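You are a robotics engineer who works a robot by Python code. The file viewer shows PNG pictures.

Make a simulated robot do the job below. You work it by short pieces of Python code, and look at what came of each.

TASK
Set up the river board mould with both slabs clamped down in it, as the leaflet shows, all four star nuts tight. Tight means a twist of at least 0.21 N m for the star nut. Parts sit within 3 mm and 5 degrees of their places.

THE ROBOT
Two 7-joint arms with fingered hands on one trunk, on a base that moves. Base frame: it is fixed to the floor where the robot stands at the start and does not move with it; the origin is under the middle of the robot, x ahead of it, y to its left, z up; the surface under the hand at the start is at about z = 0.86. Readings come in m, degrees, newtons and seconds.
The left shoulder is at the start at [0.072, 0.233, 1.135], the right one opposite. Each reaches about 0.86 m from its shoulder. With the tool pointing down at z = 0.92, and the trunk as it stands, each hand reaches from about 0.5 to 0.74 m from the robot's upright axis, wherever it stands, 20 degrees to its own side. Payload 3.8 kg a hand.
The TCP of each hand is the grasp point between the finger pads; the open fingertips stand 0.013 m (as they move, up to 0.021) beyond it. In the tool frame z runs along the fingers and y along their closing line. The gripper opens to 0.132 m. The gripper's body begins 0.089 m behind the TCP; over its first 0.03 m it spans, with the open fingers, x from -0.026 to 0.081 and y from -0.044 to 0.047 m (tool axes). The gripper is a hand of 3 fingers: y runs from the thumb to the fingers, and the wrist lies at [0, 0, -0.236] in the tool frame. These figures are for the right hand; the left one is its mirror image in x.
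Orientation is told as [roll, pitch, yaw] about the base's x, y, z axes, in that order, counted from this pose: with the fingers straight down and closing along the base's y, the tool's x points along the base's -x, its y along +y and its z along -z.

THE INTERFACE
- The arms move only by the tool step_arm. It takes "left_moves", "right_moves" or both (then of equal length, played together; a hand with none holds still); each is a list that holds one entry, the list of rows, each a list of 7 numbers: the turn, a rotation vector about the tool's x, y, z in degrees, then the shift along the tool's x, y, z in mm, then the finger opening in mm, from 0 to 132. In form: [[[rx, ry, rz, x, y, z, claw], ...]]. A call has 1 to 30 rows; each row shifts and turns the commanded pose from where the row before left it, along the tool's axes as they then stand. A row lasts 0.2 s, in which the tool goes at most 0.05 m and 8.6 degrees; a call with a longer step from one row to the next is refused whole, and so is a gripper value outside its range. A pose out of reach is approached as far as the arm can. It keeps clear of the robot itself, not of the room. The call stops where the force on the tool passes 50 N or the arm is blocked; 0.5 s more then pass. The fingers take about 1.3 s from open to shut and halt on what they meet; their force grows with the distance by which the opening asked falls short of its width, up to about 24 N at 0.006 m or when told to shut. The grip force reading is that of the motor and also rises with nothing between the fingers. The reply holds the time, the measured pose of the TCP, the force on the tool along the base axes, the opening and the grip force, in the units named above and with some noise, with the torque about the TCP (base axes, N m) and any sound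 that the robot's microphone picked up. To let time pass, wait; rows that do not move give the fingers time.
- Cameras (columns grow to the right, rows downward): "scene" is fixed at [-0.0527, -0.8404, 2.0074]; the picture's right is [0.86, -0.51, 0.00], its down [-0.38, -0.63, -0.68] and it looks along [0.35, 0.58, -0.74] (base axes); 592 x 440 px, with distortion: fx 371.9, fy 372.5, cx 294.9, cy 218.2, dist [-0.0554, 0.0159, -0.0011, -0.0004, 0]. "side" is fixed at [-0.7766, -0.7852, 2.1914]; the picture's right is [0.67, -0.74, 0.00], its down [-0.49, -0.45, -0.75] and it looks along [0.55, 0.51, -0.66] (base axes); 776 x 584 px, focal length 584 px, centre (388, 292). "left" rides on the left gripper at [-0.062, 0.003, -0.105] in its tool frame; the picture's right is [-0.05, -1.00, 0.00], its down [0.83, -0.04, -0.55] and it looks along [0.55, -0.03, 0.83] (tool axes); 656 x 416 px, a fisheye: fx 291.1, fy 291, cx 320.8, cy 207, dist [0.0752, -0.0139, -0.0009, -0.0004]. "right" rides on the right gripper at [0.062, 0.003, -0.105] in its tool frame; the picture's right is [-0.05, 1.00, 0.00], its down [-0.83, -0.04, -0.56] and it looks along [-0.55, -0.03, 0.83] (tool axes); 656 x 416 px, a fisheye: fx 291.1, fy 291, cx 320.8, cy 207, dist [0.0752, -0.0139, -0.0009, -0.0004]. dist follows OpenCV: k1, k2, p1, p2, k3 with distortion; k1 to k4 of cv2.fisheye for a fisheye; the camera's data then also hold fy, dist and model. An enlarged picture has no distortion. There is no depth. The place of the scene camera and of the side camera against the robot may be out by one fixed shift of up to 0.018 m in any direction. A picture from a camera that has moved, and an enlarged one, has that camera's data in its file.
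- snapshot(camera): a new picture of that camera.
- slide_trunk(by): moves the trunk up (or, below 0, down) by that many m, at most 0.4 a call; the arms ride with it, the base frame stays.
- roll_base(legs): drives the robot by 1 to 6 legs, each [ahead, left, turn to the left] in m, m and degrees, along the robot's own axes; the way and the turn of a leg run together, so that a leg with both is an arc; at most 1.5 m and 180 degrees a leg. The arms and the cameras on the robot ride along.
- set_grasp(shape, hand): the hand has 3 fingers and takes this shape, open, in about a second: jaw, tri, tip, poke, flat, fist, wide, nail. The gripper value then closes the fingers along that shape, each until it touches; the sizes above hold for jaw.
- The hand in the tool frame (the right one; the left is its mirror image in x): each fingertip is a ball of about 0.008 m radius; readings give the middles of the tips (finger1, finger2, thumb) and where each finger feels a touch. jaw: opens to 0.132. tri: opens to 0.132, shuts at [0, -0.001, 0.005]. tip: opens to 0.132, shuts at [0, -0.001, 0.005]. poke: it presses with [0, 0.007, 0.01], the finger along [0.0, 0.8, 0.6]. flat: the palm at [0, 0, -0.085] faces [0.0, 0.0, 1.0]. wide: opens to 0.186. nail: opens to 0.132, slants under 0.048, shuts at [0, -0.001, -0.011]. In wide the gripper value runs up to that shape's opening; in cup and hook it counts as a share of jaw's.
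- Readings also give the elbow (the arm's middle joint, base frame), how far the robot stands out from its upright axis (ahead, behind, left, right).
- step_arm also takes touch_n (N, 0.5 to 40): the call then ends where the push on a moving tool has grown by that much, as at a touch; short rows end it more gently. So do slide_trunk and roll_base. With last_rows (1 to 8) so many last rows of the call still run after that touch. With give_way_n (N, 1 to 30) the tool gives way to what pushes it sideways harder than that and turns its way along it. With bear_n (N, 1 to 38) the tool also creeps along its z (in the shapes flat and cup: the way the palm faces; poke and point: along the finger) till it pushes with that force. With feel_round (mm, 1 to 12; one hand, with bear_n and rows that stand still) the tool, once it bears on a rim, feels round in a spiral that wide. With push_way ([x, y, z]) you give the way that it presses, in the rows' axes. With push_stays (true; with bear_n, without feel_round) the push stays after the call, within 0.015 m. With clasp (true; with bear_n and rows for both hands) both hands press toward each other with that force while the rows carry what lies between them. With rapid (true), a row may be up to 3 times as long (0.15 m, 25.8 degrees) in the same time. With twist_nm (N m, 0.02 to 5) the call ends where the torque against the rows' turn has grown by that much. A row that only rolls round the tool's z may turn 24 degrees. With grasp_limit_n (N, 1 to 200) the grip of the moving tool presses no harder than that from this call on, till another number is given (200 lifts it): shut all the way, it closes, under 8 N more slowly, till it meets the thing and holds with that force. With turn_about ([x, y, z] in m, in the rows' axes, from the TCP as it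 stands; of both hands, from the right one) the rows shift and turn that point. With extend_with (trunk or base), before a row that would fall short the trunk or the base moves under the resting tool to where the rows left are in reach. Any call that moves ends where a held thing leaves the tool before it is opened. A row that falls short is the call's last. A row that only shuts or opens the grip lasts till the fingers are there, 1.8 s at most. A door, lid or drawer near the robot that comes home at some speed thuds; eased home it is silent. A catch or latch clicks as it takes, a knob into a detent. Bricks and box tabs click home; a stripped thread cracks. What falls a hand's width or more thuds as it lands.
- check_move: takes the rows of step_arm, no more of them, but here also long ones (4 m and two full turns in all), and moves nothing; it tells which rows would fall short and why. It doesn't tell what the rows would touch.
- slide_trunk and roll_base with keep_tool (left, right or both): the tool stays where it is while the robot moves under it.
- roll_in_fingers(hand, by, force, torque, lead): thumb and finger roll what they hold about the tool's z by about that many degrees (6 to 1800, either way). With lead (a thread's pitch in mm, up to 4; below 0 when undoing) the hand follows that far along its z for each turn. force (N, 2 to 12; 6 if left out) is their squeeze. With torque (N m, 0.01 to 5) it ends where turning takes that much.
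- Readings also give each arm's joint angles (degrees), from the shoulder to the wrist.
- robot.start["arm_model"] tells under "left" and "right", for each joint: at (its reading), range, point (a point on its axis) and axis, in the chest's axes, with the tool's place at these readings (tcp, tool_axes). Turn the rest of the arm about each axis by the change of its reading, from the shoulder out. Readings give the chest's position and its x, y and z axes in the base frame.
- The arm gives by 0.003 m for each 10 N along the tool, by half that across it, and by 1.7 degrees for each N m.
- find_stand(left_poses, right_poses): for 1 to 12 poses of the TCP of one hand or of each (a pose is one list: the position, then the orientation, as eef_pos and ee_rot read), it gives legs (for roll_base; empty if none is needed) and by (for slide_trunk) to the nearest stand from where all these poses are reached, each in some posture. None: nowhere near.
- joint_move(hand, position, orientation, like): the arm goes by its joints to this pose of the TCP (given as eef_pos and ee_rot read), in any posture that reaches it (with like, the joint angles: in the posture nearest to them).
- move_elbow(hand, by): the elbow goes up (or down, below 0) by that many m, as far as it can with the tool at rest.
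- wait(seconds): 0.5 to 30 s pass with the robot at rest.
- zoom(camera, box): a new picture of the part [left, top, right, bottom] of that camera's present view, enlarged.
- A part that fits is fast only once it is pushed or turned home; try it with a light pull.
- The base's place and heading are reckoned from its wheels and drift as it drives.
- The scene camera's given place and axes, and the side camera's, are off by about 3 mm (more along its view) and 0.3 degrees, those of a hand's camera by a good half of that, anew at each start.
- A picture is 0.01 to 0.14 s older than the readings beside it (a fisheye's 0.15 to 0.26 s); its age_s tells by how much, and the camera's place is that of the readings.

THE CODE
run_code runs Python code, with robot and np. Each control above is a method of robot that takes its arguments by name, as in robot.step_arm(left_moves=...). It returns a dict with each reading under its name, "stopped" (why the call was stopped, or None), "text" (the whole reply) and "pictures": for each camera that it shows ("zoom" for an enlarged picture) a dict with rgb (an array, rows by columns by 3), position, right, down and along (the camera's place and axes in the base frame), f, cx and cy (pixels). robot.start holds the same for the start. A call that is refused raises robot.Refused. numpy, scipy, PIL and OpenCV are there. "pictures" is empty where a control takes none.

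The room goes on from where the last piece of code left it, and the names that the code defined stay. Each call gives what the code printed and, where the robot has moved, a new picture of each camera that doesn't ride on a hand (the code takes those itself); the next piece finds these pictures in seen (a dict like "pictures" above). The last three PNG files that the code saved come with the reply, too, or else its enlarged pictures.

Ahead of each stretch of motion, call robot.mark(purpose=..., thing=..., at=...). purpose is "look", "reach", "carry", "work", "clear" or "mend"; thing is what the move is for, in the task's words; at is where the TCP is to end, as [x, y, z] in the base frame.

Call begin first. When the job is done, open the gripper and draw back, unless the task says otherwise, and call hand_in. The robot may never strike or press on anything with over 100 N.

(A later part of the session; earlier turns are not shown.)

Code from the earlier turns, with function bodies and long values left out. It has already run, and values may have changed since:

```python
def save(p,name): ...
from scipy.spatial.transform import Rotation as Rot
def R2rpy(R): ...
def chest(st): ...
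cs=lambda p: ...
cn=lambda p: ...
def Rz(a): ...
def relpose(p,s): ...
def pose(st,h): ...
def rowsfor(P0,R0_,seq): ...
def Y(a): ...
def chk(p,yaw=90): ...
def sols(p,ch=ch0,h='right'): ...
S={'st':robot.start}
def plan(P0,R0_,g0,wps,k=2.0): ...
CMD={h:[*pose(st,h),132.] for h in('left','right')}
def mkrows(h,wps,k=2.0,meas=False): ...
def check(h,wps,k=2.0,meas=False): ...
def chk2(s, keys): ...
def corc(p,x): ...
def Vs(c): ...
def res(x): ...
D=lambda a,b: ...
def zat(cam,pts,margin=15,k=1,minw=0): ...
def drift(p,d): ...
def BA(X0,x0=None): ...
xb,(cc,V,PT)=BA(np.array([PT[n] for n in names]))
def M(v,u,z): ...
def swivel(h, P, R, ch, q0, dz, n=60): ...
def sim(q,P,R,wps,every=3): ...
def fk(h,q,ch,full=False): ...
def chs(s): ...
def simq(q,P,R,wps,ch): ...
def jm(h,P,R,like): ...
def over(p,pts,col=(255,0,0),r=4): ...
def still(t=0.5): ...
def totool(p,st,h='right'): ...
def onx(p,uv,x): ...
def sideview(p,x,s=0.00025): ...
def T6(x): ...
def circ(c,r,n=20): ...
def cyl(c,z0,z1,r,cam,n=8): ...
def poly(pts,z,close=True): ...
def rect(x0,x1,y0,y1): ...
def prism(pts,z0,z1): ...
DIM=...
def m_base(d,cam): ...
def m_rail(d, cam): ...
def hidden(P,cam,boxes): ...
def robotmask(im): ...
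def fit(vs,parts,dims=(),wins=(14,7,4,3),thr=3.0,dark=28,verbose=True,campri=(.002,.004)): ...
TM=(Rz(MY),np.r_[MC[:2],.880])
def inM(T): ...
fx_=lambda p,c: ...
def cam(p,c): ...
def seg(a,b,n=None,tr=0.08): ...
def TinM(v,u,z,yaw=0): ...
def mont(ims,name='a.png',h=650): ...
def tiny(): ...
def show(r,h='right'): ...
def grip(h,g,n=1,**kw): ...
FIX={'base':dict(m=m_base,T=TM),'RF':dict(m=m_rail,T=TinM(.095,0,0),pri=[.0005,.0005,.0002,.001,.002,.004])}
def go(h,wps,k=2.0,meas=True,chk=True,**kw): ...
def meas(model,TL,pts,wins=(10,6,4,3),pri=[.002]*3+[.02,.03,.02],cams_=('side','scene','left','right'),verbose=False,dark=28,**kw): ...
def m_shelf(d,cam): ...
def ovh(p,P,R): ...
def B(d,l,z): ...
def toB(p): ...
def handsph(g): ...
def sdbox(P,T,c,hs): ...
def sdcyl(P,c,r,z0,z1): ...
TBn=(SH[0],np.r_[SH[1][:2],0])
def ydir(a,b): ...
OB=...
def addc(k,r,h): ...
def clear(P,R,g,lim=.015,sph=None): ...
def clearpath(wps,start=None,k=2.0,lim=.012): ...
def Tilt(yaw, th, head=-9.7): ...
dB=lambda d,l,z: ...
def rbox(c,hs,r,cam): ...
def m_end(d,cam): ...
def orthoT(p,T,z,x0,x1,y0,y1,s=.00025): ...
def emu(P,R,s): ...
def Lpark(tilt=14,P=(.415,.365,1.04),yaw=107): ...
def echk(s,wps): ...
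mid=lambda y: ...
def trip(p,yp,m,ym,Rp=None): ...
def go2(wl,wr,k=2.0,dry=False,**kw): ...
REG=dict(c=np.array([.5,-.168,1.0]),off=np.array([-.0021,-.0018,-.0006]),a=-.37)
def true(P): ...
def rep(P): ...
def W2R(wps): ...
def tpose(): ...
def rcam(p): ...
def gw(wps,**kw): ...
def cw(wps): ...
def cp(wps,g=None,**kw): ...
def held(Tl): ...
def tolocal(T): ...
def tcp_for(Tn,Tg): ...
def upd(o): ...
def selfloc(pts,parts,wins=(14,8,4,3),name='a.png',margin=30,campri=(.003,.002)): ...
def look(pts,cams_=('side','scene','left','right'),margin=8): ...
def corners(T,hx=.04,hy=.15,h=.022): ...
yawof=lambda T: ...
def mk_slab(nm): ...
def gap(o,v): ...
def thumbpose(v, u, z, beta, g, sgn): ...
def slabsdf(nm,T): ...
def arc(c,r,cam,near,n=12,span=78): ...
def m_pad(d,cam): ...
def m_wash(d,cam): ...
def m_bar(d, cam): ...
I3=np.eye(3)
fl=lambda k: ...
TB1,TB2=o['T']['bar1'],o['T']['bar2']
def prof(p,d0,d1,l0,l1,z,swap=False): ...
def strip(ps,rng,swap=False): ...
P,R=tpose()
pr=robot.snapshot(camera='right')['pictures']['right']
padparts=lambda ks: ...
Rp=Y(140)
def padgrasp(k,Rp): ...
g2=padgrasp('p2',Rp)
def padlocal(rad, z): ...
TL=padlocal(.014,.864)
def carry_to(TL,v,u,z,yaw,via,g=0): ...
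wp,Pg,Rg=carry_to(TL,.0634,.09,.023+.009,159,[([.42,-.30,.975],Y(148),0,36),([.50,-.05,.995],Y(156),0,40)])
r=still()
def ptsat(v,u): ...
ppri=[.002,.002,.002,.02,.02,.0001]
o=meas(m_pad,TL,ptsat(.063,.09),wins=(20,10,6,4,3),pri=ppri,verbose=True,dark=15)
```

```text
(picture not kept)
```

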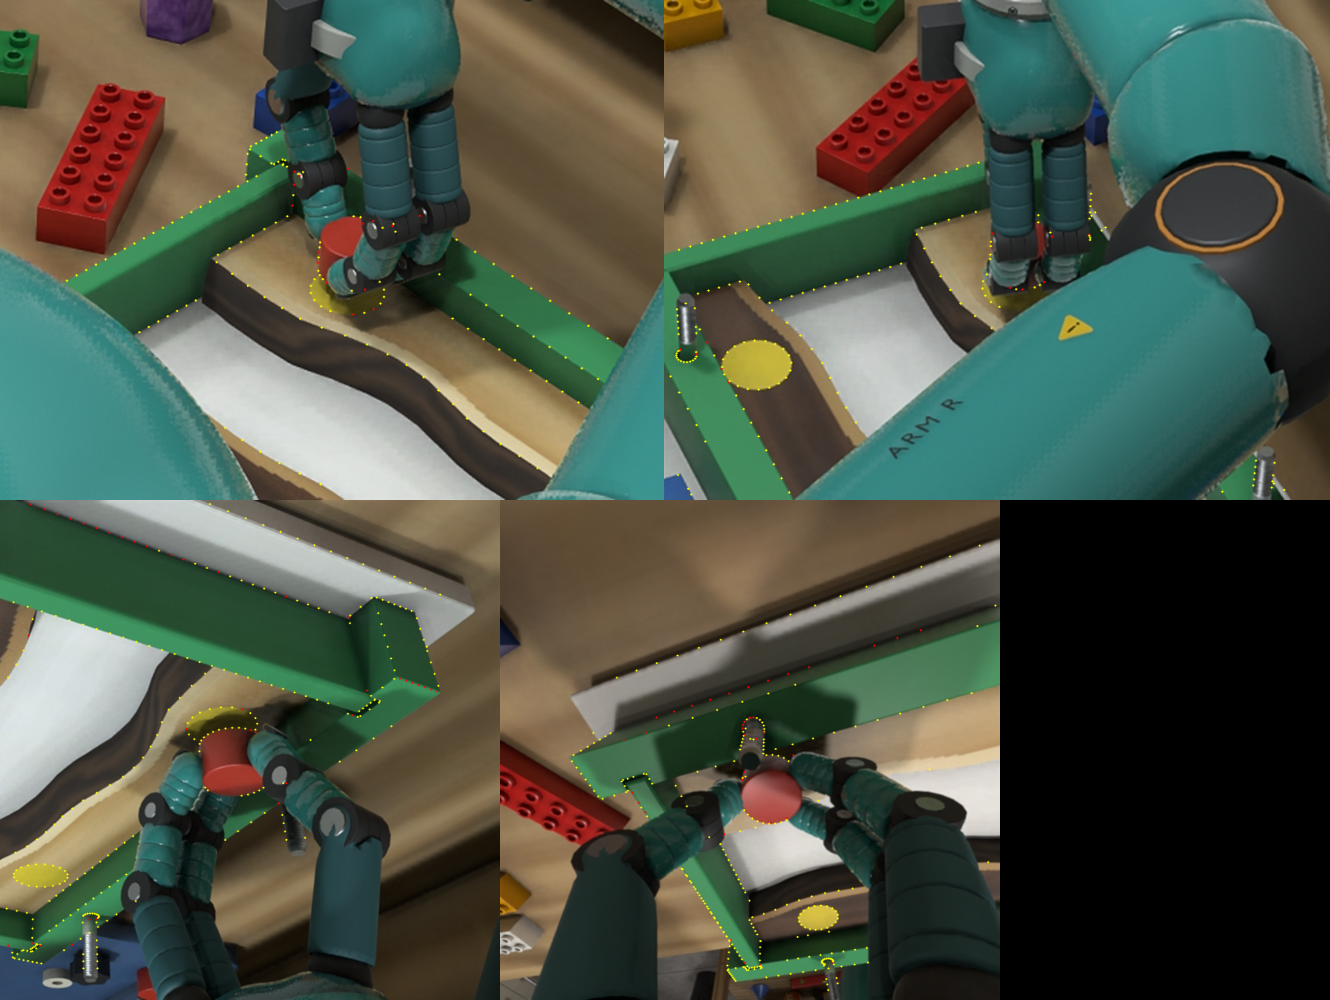

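```python
def shift_to(Tn,v,u,z):
    P,R=tpose();return P+(TM[1]+TM[0]@[v,u,z])-Tn[1],R
def setdown(o,v,u,z,model,pts,tn=2.5,pri=None):
    global TL
    Tn=o['T']['X'];TL=tolocal(Tn);z0=inM(Tn)[0][2]/1000
    P1,R=shift_to(Tn,v,u,z+(z0-z)*.55);P2,_=shift_to(Tn,v,u,z-.002);g=CMD['right'][2]
    r=gw([(P1,R,g,3),(P2,R,g,2.5)],k=1,touch_n=tn);r=still()
    return meas(model,TL,pts,pri=pri or ppri,dark=15)
o=setdown(o,.0634,.09,.023,m_pad,ptsat(.063,.09))
```

```text
t=185.5 | pos [0.5801, 0.1337, 0.9196] rot [-0.1, 0.0, 159.1] F [0.5, -0.3, 0.8] M [0.01, 0.02, -0.02] w 0.0192 gf 12.0 q [121, 14, -79, 71, -80, 86, 8] elbz 1.167
   > right_touch: [[0.0079, 0.014, 0.005], [-0.0084, 0.014, 0.0058], [-0.0005, -0.0106, 0.0037]]
   > stopped in row 6 (right hand): the force on the tool changed by as much as was asked; the commanded pose now lies on the row's line, as far along as the tool got
part in mould (array([64.03, 89.9 , 23.54]), array([ 1.25,  0.97, 26.28]))
at 186 s; pictures: scene, side, t.png
```

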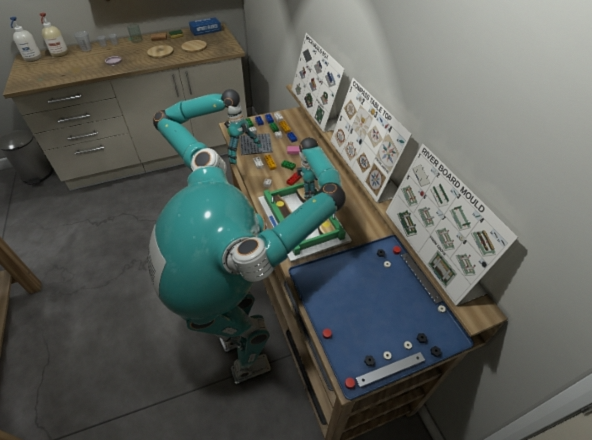

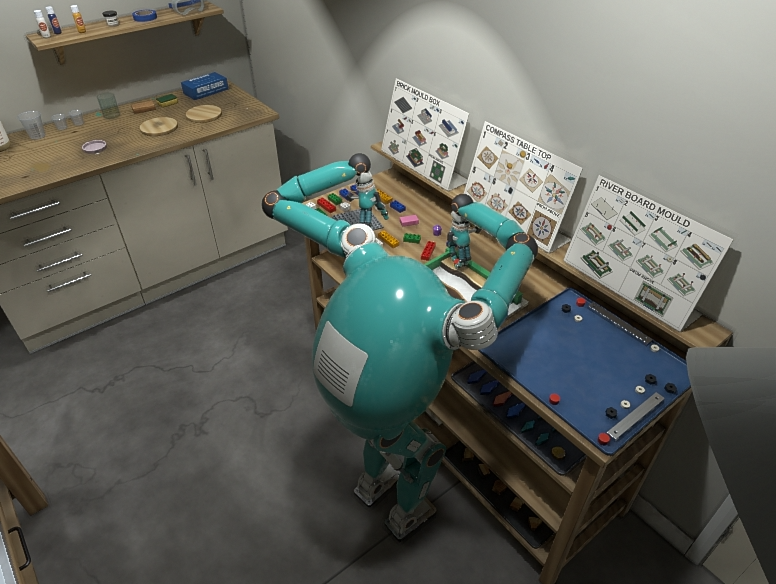

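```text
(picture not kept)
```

```python
def addpad(nm,T):
    FIX[nm]=dict(m=m_pad,T=(I3,T[1]),pri=[.001,.001,.0003,.001,.001,.0001],dark=15);OB[nm]=lambda P,c=T[1]:sdcyl(P,c,.014,.903,.921)
addpad('pFL',o['T']['X'])
def fetch_pad(k,yaw,label,rel,others=()):
    global TL,r,o
    P,R=tpose();Rp=Y(yaw);g=padgrasp(k,Rp)
    wp=[(P+[0,0,.055],R,rel,20),([.47,-.15,1.0],Y((yaw+R2rpy(R)[2]%360)/2),36,40),(g+[.03,.04,.085],Rp,37,40),(g+[0,0,.045],Rp,37,25),(g+[0,0,.025],Rp,37,12)]
    c=cw(wp+[(g,Rp,37),(g+[0,0,.04],Rp,37),([.42,-.30,.975],Rp,37)]);print(c,cp(wp+[(g,Rp,37)],rel))
    if 'every' not in c[1]: raise Exception('reach')
    robot.mark(purpose='clear',thing='red pad',at=list(rep(wp[0][0])))
    r=grip('right',rel)
    robot.mark(purpose='reach',thing=label,at=list(rep(g)))
    r=gw(wp);r=still()
    o=selfloc([PT[k]],padparts((k,)+others),wins=(30,14,8,4),margin=70,campri=(.003,.001))
    return g,Rp
def lift_pad(k,g,Rp,v,u,yaw,label):
    global TL,r,o
    r=gw([(g,Rp,37,5)],k=1,touch_n=4)
    if r['stopped']: raise Exception('touch')
    r=grip('right',0,grasp_limit_n=12)
    TL=padlocal(.014,.864);print(TL[1]);del OB[k]
    wp,Pg,Rg=carry_to(TL,v,u,.023+.010,yaw,[([.42,-.30,.975],Y((R2rpy(Rp)[2]%360*2+yaw)/3),0,36),(M(v*.6,u*.5-.08,1.0),Y(yaw),0,40)])
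    print(cp([(w[0],w[1],25)+w[3:] for w in wp],25))
    robot.mark(purpose='carry',thing=label,at=list(rep(Pg-[0,0,.01])))
    r=gw(wp);r=still()
    o=meas(m_pad,TL,ptsat(v,u),wins=(20,10,6,4,3),pri=ppri,dark=15);mont(o['ov'][2:],h=500)
g,Rp=fetch_pad('p1',168,'second red pad',33)
lift_pad('p1',g,Rp,-.0634,.09,185,'red pad onto the near left dot')
```

```text
(30, 'every row is in reach') {'rails': (7.2, 0), 'light': (4.9, 0), 'pFL': (2.3, 0), 'p1': (6.0, 23), 'floor': (1.9, 23), 'rim': (6.5, 23)}
t=187.2 | pos [0.5802, 0.1338, 0.9193] rot [-0.1, 0.0, 159.1] F [-0.7, -0.1, 0.3] M [-0.01, 0.01, 0.01] w 0.0315 gf 0.0 q [121, 14, -79, 71, -80, 86, 8] elbz 1.167
t=192.8 | pos [0.3124, -0.4261, 0.9074] rot [0.3, 0.0, 168.1] F [-0.1, 0.9, -0.2] M [-0.02, 0.02, 0.01] w 0.0348 gf 0.0 q [65, 142, -68, 143, -71, 53, -64] elbz 1.3108
   err mm [-0.4 -0.   1.4] deg [-0.29  0.06 -0.27]
 v0 p1 n=40 in=35 med=0.45;
 cam right [ 0.4 -1.5  0.2] [-0.  0.  0.]
off [-1.9 -4.2  0.1]
t=195.2 | pos [0.3112, -0.4241, 0.8814] rot [-0.3, 0.2, 168.7] F [-0.1, 0.0, 0.6] M [0.0, -0.02, -0.05] w 0.0348 gf 0.0 q [58, 140, -68, 143, -75, 46, -62] elbz 1.3178
   err mm [-1.1  0.5  0.6] deg [ 0.25 -0.26  0.33]
t=196.3 | pos [0.3113, -0.424, 0.8814] rot [-0.3, 0.2, 168.7] F [0.6, 0.5, 0.8] M [0.01, -0.01, -0.01] w 0.0178 gf 8.2 q [58, 140, -68, 143, -75, 46, -62] elbz 1.3178
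   > right_touch: [[0.0083, 0.0144, 0.0049], [-0.0075, 0.013, 0.0055], [0.0003, -0.0104, 0.0053]]
[0.0008 0.0019 0.0175]
{'floor': (3.3, 0), 'rim': (5.8, 0), 'rails': (5.4, 24)}
t=202.0 | pos [0.4561, 0.1505, 0.9283] rot [0.1, -0.1, -174.7] F [1.0, 0.5, -0.5] M [0.01, -0.02, -0.01] w 0.0176 gf 11.8 q [119, 12, -72, 94, -85, 90, 6] elbz 1.1582
   > right_touch: [[0.0077, 0.0141, 0.0051], [-0.0078, 0.013, 0.006], [-0.0002, -0.0106, 0.0041]]
   err mm [ 2.3 -0.1 -2.1] deg [-0.11  0.09 -0.07]
part in mould (array([-60.57,  90.82,  31.11]), array([ 0.09,  0.32, 24.36]))
at 203 s; pictures: scene, side, t.png, a.png
```

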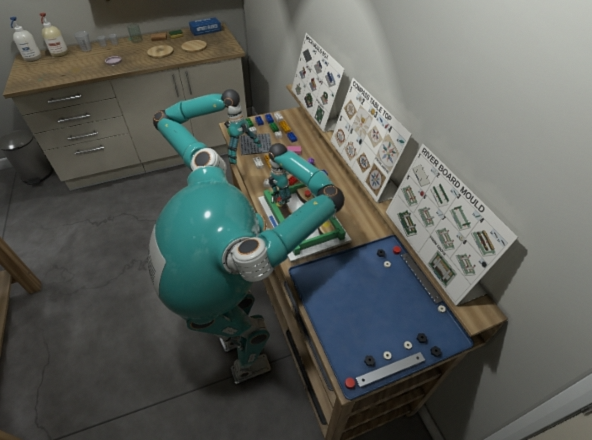

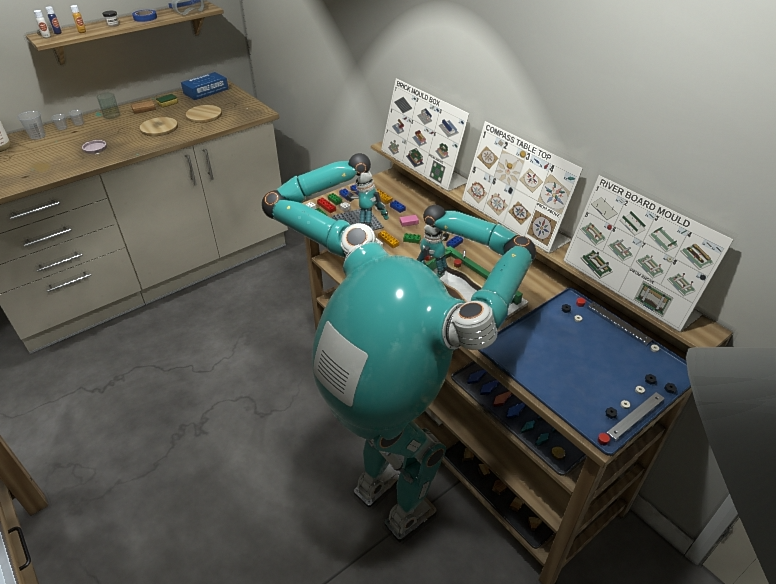

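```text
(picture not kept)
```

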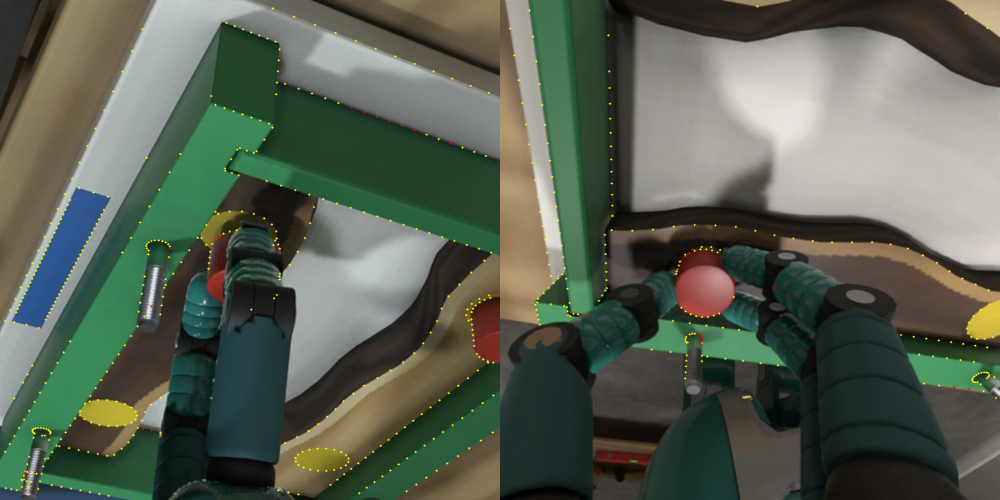

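```python
import inspect
robot.mark(purpose='carry',thing='second red pad',at=list(rep(shift_to(o['T']['X'],-.0634,.09,.023)[0])))
o=setdown(o,-.0634,.09,.023,m_pad,ptsat(-.063,.09))
print(inM(o['T']['X']));mont(o['ov'][2:],h=500)
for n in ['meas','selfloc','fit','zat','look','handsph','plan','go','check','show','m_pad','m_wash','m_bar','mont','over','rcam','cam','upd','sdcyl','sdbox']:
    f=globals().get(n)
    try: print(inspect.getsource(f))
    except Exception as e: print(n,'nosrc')
print(OB.keys(),FIX.keys(),DIM)
```

```text
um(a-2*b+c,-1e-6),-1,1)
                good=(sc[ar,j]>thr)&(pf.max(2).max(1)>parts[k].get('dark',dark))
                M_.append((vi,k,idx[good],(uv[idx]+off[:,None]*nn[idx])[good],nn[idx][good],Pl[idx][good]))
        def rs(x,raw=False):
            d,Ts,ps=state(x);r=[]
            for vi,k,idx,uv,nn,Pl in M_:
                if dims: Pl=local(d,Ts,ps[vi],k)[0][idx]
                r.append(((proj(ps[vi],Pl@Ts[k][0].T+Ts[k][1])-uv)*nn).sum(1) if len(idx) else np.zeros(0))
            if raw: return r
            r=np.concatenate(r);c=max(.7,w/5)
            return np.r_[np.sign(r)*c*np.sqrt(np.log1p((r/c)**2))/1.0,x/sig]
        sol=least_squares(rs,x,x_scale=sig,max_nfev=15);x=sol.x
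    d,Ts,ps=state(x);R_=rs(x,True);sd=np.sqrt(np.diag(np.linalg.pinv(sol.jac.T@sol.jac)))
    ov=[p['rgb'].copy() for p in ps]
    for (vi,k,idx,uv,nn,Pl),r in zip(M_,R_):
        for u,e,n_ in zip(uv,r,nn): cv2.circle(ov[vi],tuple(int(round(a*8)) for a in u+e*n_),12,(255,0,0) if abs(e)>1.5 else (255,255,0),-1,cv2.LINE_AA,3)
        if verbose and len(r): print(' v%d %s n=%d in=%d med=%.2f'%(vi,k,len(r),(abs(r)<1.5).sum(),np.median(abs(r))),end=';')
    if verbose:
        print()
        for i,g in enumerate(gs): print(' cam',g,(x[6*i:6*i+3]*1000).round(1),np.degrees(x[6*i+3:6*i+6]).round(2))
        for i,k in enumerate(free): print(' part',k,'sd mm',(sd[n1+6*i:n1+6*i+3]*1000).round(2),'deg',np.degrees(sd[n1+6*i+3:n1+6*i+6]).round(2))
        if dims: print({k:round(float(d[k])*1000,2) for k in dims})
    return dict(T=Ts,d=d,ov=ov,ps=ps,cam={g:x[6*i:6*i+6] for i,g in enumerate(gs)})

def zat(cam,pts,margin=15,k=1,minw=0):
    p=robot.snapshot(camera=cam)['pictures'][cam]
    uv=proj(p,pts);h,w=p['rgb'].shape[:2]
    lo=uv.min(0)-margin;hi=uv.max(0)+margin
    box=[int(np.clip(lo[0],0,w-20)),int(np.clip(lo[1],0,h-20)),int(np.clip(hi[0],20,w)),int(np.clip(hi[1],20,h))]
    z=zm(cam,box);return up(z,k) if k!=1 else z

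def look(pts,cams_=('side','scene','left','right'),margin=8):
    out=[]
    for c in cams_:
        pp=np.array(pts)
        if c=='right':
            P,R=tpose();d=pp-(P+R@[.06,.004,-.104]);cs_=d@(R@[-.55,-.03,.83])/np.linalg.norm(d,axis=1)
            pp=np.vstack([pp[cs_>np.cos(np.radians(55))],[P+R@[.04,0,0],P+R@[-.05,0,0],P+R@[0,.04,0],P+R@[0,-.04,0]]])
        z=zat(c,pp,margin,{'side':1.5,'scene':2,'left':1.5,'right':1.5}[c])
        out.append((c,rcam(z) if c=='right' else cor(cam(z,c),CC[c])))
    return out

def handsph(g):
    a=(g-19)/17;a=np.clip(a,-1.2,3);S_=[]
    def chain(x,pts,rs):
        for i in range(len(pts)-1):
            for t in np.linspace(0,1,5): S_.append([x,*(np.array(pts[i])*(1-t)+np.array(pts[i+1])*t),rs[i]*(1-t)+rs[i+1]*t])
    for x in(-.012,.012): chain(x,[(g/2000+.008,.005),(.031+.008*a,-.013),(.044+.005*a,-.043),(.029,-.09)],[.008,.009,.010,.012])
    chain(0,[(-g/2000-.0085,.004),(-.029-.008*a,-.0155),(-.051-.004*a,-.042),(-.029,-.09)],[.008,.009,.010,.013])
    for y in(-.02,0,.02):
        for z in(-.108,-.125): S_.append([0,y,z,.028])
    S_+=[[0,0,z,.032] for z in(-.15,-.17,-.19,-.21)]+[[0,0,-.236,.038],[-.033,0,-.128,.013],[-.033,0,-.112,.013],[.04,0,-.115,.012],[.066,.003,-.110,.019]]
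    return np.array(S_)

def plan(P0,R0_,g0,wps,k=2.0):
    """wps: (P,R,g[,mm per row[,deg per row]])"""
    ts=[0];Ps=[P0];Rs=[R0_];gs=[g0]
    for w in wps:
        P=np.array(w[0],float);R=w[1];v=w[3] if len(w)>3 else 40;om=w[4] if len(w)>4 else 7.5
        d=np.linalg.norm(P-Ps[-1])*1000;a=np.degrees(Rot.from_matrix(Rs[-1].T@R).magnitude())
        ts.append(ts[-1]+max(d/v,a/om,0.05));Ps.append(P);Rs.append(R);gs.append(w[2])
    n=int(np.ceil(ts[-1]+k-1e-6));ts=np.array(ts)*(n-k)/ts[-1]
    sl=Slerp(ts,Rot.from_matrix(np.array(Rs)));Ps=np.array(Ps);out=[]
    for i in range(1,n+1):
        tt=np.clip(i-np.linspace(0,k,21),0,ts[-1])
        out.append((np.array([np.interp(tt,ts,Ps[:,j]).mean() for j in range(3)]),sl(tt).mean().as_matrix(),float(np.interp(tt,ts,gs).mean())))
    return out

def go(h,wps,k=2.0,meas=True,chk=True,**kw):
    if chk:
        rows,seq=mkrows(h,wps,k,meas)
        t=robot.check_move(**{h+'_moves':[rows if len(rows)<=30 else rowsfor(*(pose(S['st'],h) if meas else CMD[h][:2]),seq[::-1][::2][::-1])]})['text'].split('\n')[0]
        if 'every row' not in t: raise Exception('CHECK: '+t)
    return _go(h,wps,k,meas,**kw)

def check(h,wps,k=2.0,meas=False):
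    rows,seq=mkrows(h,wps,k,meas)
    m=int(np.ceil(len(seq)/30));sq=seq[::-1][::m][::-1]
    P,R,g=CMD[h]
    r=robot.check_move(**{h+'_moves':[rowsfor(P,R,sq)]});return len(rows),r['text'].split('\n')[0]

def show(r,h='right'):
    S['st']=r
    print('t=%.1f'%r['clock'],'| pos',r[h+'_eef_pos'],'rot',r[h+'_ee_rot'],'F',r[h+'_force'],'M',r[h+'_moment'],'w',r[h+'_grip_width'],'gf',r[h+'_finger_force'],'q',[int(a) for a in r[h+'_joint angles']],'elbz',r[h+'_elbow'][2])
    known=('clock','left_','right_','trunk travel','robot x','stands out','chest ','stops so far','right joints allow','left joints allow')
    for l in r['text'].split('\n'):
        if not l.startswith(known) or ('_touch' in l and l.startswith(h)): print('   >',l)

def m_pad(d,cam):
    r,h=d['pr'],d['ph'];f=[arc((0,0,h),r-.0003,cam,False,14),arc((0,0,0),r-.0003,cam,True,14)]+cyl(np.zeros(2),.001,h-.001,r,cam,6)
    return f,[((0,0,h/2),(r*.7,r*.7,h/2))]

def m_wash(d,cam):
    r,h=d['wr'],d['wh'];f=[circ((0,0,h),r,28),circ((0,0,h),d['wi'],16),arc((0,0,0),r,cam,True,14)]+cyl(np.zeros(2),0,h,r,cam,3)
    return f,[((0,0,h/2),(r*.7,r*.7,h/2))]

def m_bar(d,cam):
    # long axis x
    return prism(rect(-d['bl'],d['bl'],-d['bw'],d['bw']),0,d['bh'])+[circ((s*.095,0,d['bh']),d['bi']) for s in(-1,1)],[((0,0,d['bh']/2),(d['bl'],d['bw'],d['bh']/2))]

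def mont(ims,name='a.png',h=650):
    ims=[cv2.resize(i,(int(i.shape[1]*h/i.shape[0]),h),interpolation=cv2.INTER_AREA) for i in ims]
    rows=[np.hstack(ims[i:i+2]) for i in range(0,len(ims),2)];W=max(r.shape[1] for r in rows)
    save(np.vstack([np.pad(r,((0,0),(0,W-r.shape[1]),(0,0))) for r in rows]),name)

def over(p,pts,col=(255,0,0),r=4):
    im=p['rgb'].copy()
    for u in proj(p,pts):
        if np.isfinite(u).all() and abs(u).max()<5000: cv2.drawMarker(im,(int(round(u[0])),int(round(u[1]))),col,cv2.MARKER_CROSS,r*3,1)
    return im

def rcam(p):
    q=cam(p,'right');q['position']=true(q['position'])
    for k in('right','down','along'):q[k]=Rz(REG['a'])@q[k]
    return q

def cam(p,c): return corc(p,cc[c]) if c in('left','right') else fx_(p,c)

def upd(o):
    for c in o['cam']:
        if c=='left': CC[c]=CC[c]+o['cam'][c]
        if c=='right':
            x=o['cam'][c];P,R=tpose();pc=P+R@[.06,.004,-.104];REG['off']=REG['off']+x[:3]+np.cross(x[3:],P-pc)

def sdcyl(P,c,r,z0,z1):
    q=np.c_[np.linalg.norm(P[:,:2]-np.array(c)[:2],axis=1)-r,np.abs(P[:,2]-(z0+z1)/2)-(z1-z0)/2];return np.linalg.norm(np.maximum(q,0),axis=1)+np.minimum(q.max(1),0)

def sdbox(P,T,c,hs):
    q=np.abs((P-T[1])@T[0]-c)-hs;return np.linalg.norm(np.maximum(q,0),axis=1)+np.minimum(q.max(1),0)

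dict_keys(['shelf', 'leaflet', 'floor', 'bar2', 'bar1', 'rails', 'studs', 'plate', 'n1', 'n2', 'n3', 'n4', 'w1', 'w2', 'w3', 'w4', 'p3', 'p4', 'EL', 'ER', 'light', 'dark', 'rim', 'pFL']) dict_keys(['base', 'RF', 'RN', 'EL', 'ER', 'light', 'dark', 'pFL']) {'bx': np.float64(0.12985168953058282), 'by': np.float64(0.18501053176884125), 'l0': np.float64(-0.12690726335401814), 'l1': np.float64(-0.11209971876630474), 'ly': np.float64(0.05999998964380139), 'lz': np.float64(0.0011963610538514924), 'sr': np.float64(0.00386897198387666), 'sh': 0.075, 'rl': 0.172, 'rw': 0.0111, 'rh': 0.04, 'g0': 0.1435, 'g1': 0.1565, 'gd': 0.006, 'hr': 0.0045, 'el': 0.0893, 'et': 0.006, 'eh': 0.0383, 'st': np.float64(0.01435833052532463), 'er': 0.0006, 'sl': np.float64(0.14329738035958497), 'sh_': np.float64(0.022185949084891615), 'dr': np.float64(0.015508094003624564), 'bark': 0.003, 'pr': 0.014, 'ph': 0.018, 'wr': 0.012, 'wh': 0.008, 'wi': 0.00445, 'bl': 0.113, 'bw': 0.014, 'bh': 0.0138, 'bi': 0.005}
at 205 s; pictures: scene, side, t.png, a.png
```

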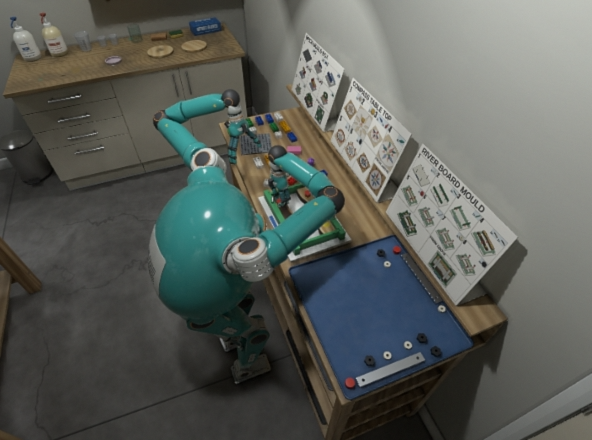

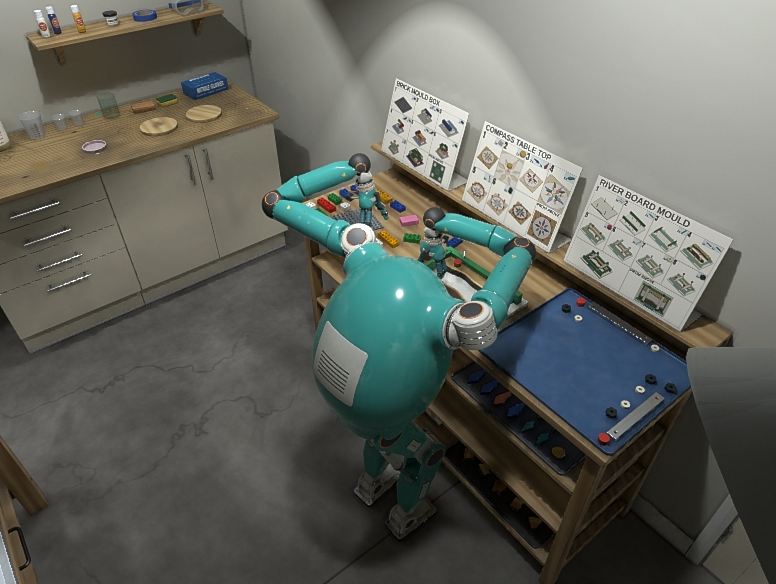

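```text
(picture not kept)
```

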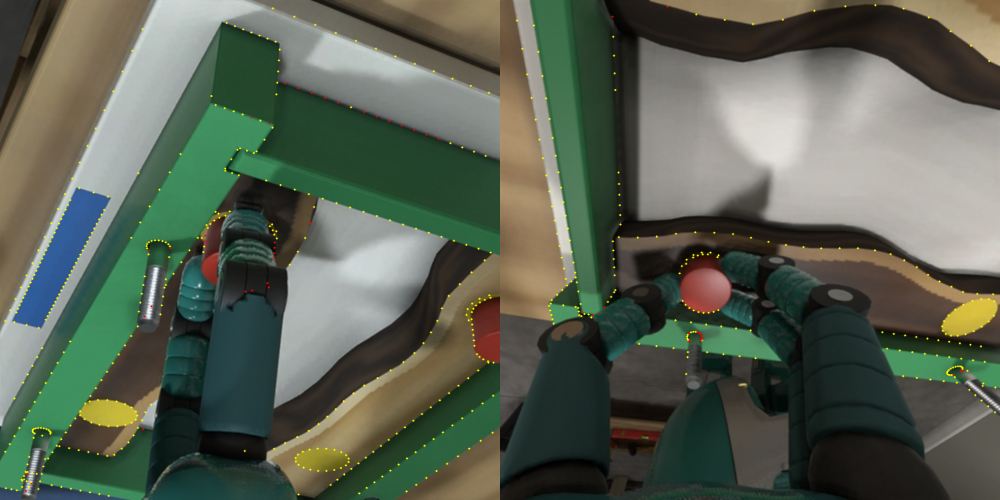

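```python
print(inM(o['T']['X']));show(S['st'])
print(ppri, REG)
```

```text
(array([-62.84,  89.32,  23.51]), array([-0.66, -0.61, 24.36]))
t=204.9 | pos [0.4531, 0.1495, 0.9201] rot [0.1, -0.1, -174.7] F [0.2, -0.8, 1.8] M [0.02, -0.02, 0.01] w 0.0165 gf 8.7 q [118, 12, -73, 95, -85, 90, 7] elbz 1.153
   > right_touch: [[0.0078, 0.0137, 0.0055], [-0.0082, 0.0133, 0.0067], [-0.0007, -0.0113, 0.0055]]
[0.002, 0.002, 0.002, 0.02, 0.02, 0.0001] {'c': array([ 0.5  , -0.168,  1.   ]), 'off': array([-0.0018, -0.0029,  0.0008]), 'a': -0.37}
at 205 s; pictures: none, as the robot has not moved
```

```python
addpad('pNL',o['T']['X'])
for yaw in(160,170,180,200):
  for gg in(34,37):
    Rp=Y(yaw);g=padgrasp('p3',Rp)
    print(yaw,gg,clear(g,Rp,gg))
P,R=tpose();Rp=Y(170);g=padgrasp('p3',Rp)
wp=[(P+[0,0,.055],R,33,20),([.47,-.15,1.0],Y(178),36,40),(g+[.03,.04,.085],Rp,37,40),(g+[0,0,.045],Rp,37,25),(g+[0,0,.025],Rp,37,12)]
print(cw(wp+[(g,Rp,37),(g+[0,0,.04],Rp,37),([.42,-.30,.975],Rp,37)]))
```

```text
160 34 {'floor': 1.9, 'bar1': 8.0, 'p3': 4.7, 'rim': 0.7}
160 37 {'floor': 1.9, 'bar1': 8.7, 'p3': 6.0, 'rim': -0.6}
170 34 {'floor': 1.9, 'bar1': 3.4, 'p3': 4.7, 'rim': 2.1}
170 37 {'floor': 1.9, 'bar1': 3.9, 'p3': 6.0, 'rim': 0.9}
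180 34 {'floor': 1.9, 'bar1': -1.0, 'p3': 4.7, 'rim': 0.8}
180 37 {'floor': 1.9, 'bar1': -0.9, 'p3': 6.0, 'rim': -0.5}
200 34 {'floor': 1.9, 'bar1': -7.3, 'p3': 4.7, 'rim': 0.1}
200 37 {'floor': 1.9, 'bar1': -8.1, 'p3': 6.0, 'rim': -1.0}
(38, 'every row is in reach')
at 205 s; pictures: scene, side
```

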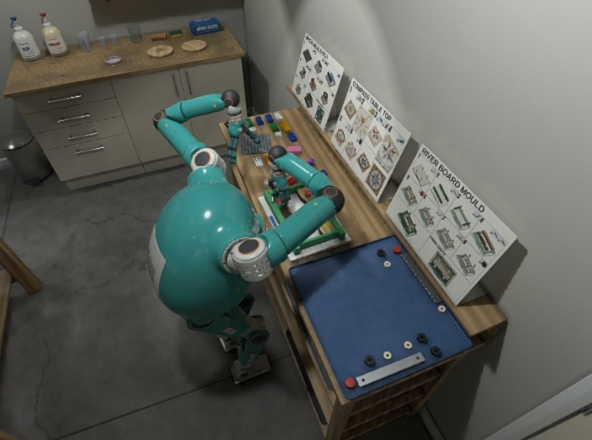

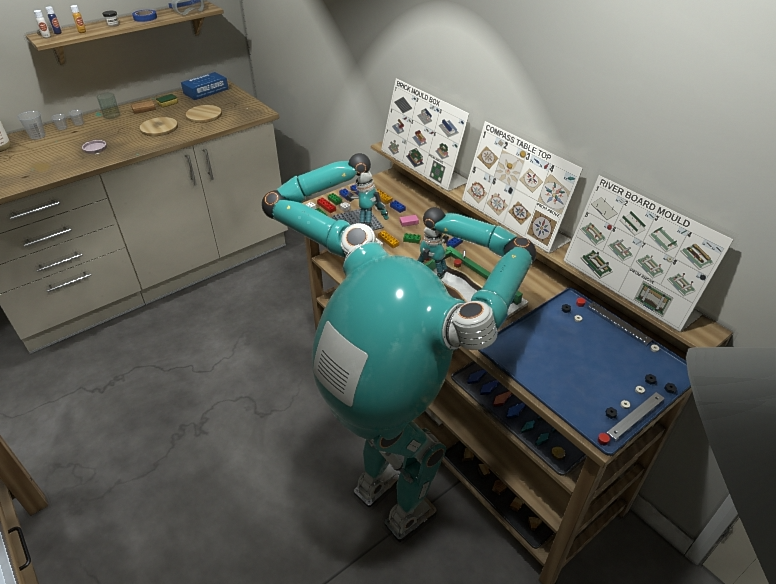

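```python
def fetch_pad(k,yaw,label,rel,others=(),op=37):
    global TL,r,o
    P,R=tpose();Rp=Y(yaw);g=padgrasp(k,Rp)
    wp=[(P+[0,0,.055],R,rel,20),([.47,-.15,1.0],Y((yaw+R2rpy(R)[2]%360)/2),op,40),(g+[.03,.04,.085],Rp,op,40),(g+[0,0,.045],Rp,op,25),(g+[0,0,.025],Rp,op,12)]
    c=cw(wp+[(g,Rp,op),(g+[0,0,.04],Rp,op),([.42,-.30,.975],Rp,op)]);print(c,cp(wp+[(g,Rp,op)],rel))
    if 'every' not in c[1]: raise Exception('reach')
    robot.mark(purpose='clear',thing='red pad',at=list(rep(wp[0][0])))
    r=grip('right',rel)
    robot.mark(purpose='reach',thing=label,at=list(rep(g)))
    r=gw(wp);r=still()
    o=selfloc([PT[k]],padparts((k,)+others),wins=(30,14,8,4),margin=70,campri=(.003,.001))
    return g,Rp
def lift_pad(k,g,Rp,v,u,yaw,label,op=37):
    global TL,r,o
    r=gw([(g,Rp,op,5)],k=1,touch_n=4)
    if r['stopped']: raise Exception('touch')
    r=grip('right',0,grasp_limit_n=12)
    TL=padlocal(.014,.864);print(TL[1]);del OB[k]
    wp,Pg,Rg=carry_to(TL,v,u,.023+.010,yaw,[([.42,-.30,.975],Y((R2rpy(Rp)[2]%360*2+yaw)/3),0,36),(M(v*.6,u*.5-.08,1.0),Y(yaw),0,40)])
    print(cp([(w[0],w[1],25)+w[3:] for w in wp],25))
    robot.mark(purpose='carry',thing=label,at=list(rep(Pg-[0,0,.01])))
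    r=gw(wp);r=still()
    o=meas(m_pad,TL,ptsat(v,u),wins=(20,10,6,4,3),pri=ppri,dark=15);mont(o['ov'][2:],h=500)
g,Rp=fetch_pad('p3',167,'third red pad',31,op=31)
print(tpose()[0]-g)
```

```text
(38, 'every row is in reach') {'rails': (4.2, 0), 'dark': (6.5, 0), 'pNL': (1.0, 0), 'bar1': (4.3, 27), 'p3': (3.2, 27), 'floor': (1.9, 27), 'rim': (2.7, 27)}
t=206.0 | pos [0.4532, 0.1495, 0.9196] rot [0.1, -0.1, -174.7] F [-0.2, -0.1, -0.4] M [0.01, 0.0, 0.04] w 0.0306 gf 0.1 q [118, 12, -73, 95, -85, 90, 7] elbz 1.153
t=212.1 | pos [0.2839, -0.5931, 0.9044] rot [0.0, 0.0, 167.6] F [0.3, -0.3, 0.3] M [0.0, 0.01, -0.01] w 0.0306 gf 0.0 q [86, 141, -94, 113, -69, 64, -96] elbz 1.2594
   err mm [ 0.6 -0.6 -0.6] deg [0.   0.   0.23]
 v0 p3 n=38 in=34 med=0.40;
 cam right [-1.  -0.7 -0.2] [-0.01  0.    0.  ]
off [-2.8 -3.7  0.6]
[-0.0005 -0.0013  0.0242]
at 213 s; pictures: scene, side, a.png
```

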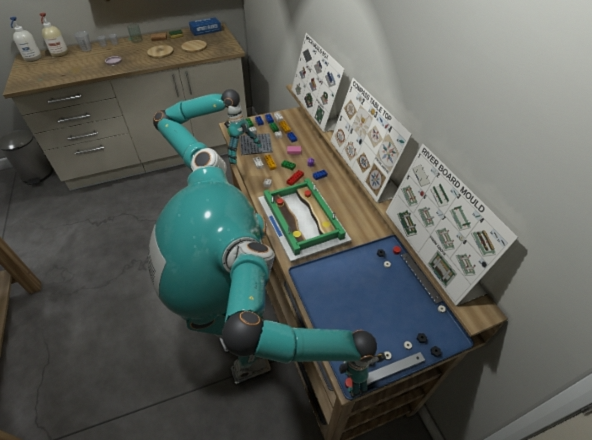

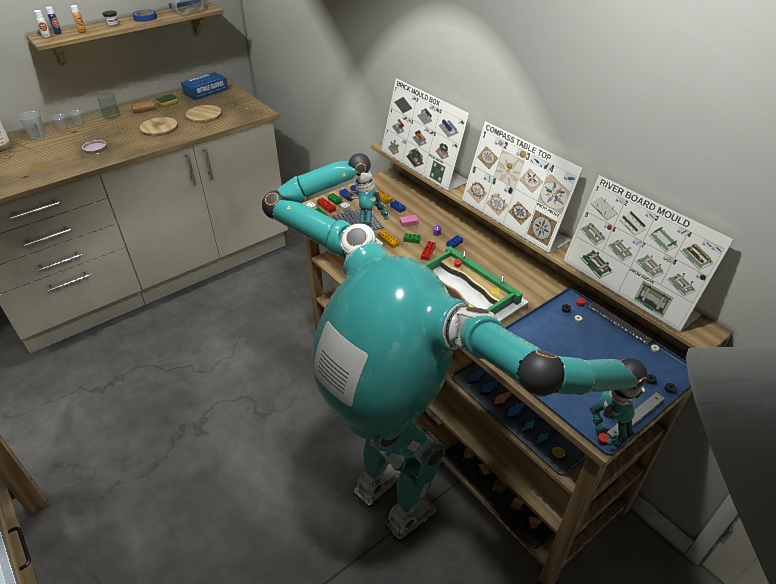

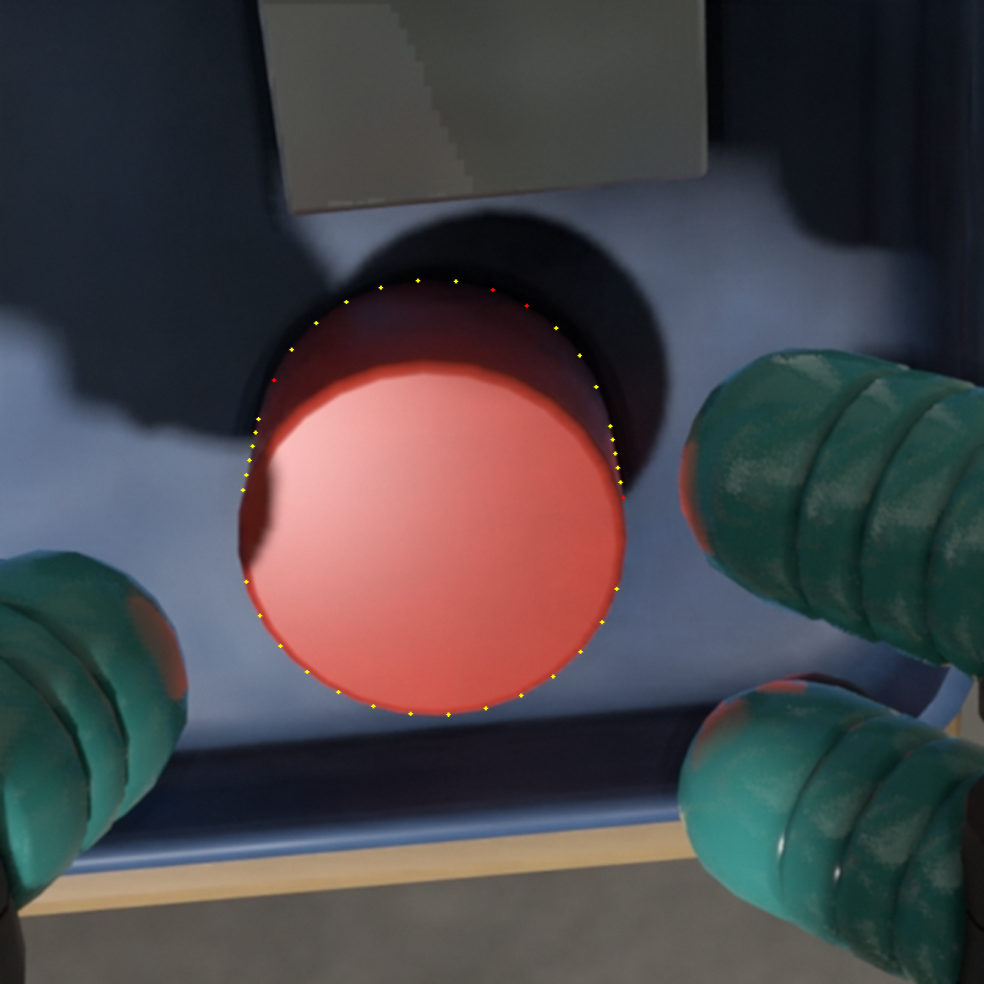

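```python
lift_pad('p3',g,Rp,-.0634,-.09,185,'third red pad',op=31)
```

```text
t=214.2 | pos [0.2836, -0.5898, 0.8791] rot [0.0, 0.0, 167.1] F [0.8, -0.1, 0.1] M [-0.01, 0.01, 0.05] w 0.0306 gf 0.0 q [85, 139, -97, 114, -70, 59, -95] elbz 1.2575
   err mm [-0.7  2.  -1.2] deg [ 0.    0.   -0.27]
t=215.3 | pos [0.2835, -0.5899, 0.8792] rot [0.0, 0.0, 167.1] F [-0.1, 0.3, 0.8] M [-0.04, -0.02, -0.01] w 0.0197 gf 12.3 q [85, 139, -97, 114, -70, 59, -95] elbz 1.2575
   > right_touch: [[0.0085, 0.0133, 0.0049], [-0.0086, 0.0128, 0.0047], [0.0011, -0.0121, 0.003]]
[-0.      0.0008  0.0158]
{'floor': (1.8, 0), 'bar1': (5.2, 0), 'rim': (3.7, 0), 'rails': (5.8, 24)}
t=220.8 | pos [0.432, -0.0301, 0.9301] rot [-0.1, 0.0, -174.4] F [-0.3, 0.0, -0.5] M [0.02, 0.05, 0.04] w 0.0196 gf 11.7 q [109, 43, -68, 128, -83, 91, 8] elbz 1.1506
   > right_touch: [[0.0081, 0.0122, 0.0051], [-0.0084, 0.012, 0.0042], [0.0008, -0.0123, 0.0043]]
   err mm [-0.5 -0.6  1.9] deg [0.1  0.01 0.23]
part in mould (array([-60.93, -90.27,  32.83]), array([ 0.07, -0.21, 26.26]))
at 221 s; pictures: scene, side, t.png, a.png
```

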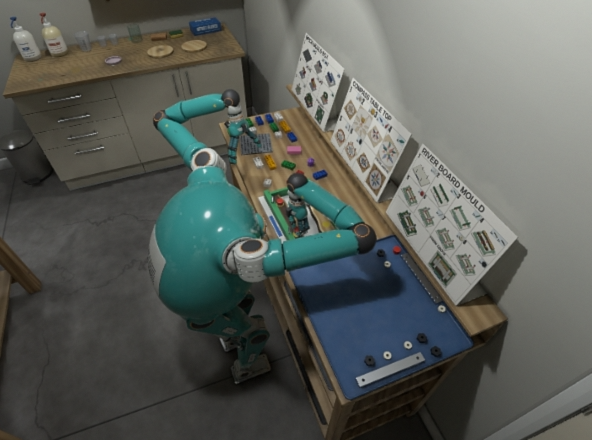

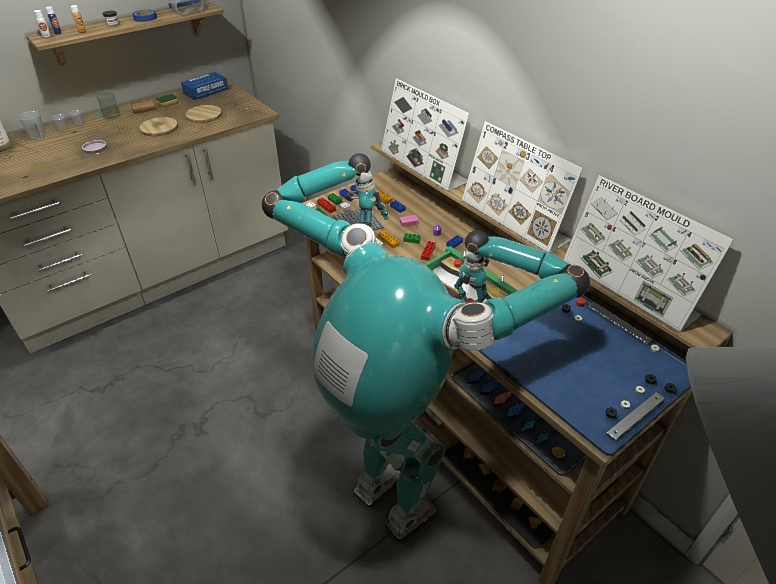

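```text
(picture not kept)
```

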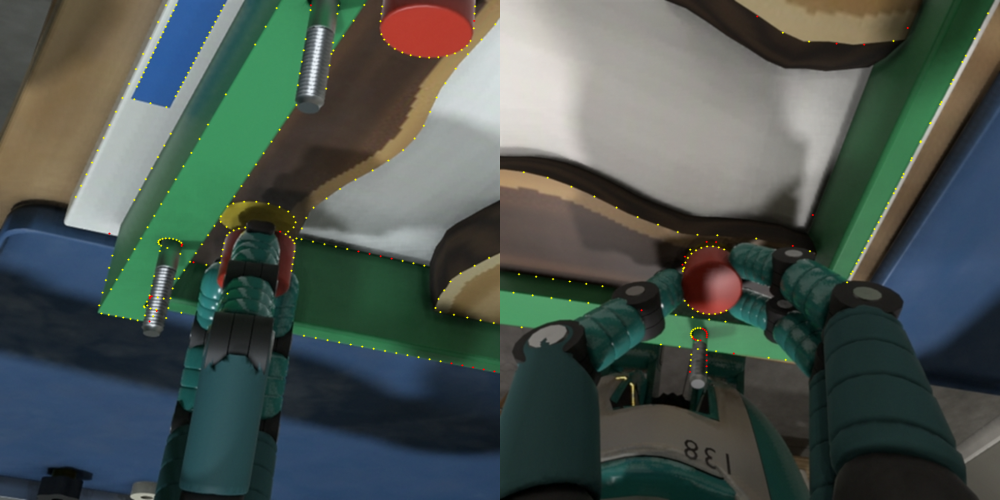

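```python
o=setdown(o,-.0634,-.09,.023,m_pad,ptsat(-.063,-.09));mont(o['ov'][2:],h=500)
```

```text
t=223.2 | pos [0.4289, -0.0292, 0.9192] rot [-0.1, 0.1, -174.4] F [-0.2, 0.2, 1.4] M [-0.03, -0.02, 0.01] w 0.0196 gf 11.6 q [108, 42, -69, 129, -84, 91, 9] elbz 1.147
   > right_touch: [[0.0084, 0.0127, 0.0054], [-0.0073, 0.0119, 0.005], [0.0011, -0.0114, 0.0042]]
   > stopped in row 6 (right hand): the force on the tool changed by as much as was asked; the commanded pose now lies on the row's line, as far along as the tool got
part in mould (array([-63.66, -89.19,  22.76]), array([ 0.73,  0.29, 26.26]))
at 224 s; pictures: scene, side, t.png, a.png
```

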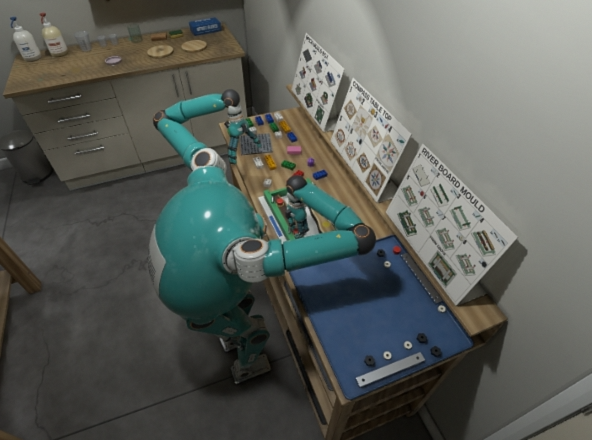

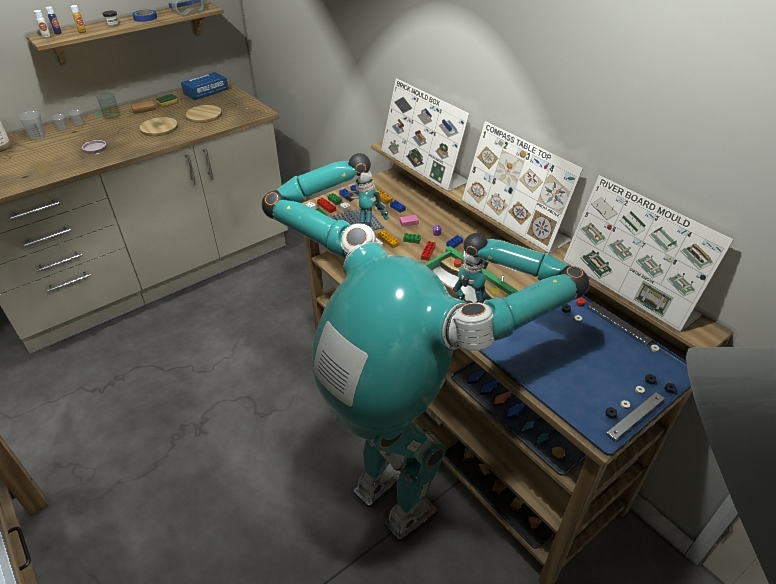

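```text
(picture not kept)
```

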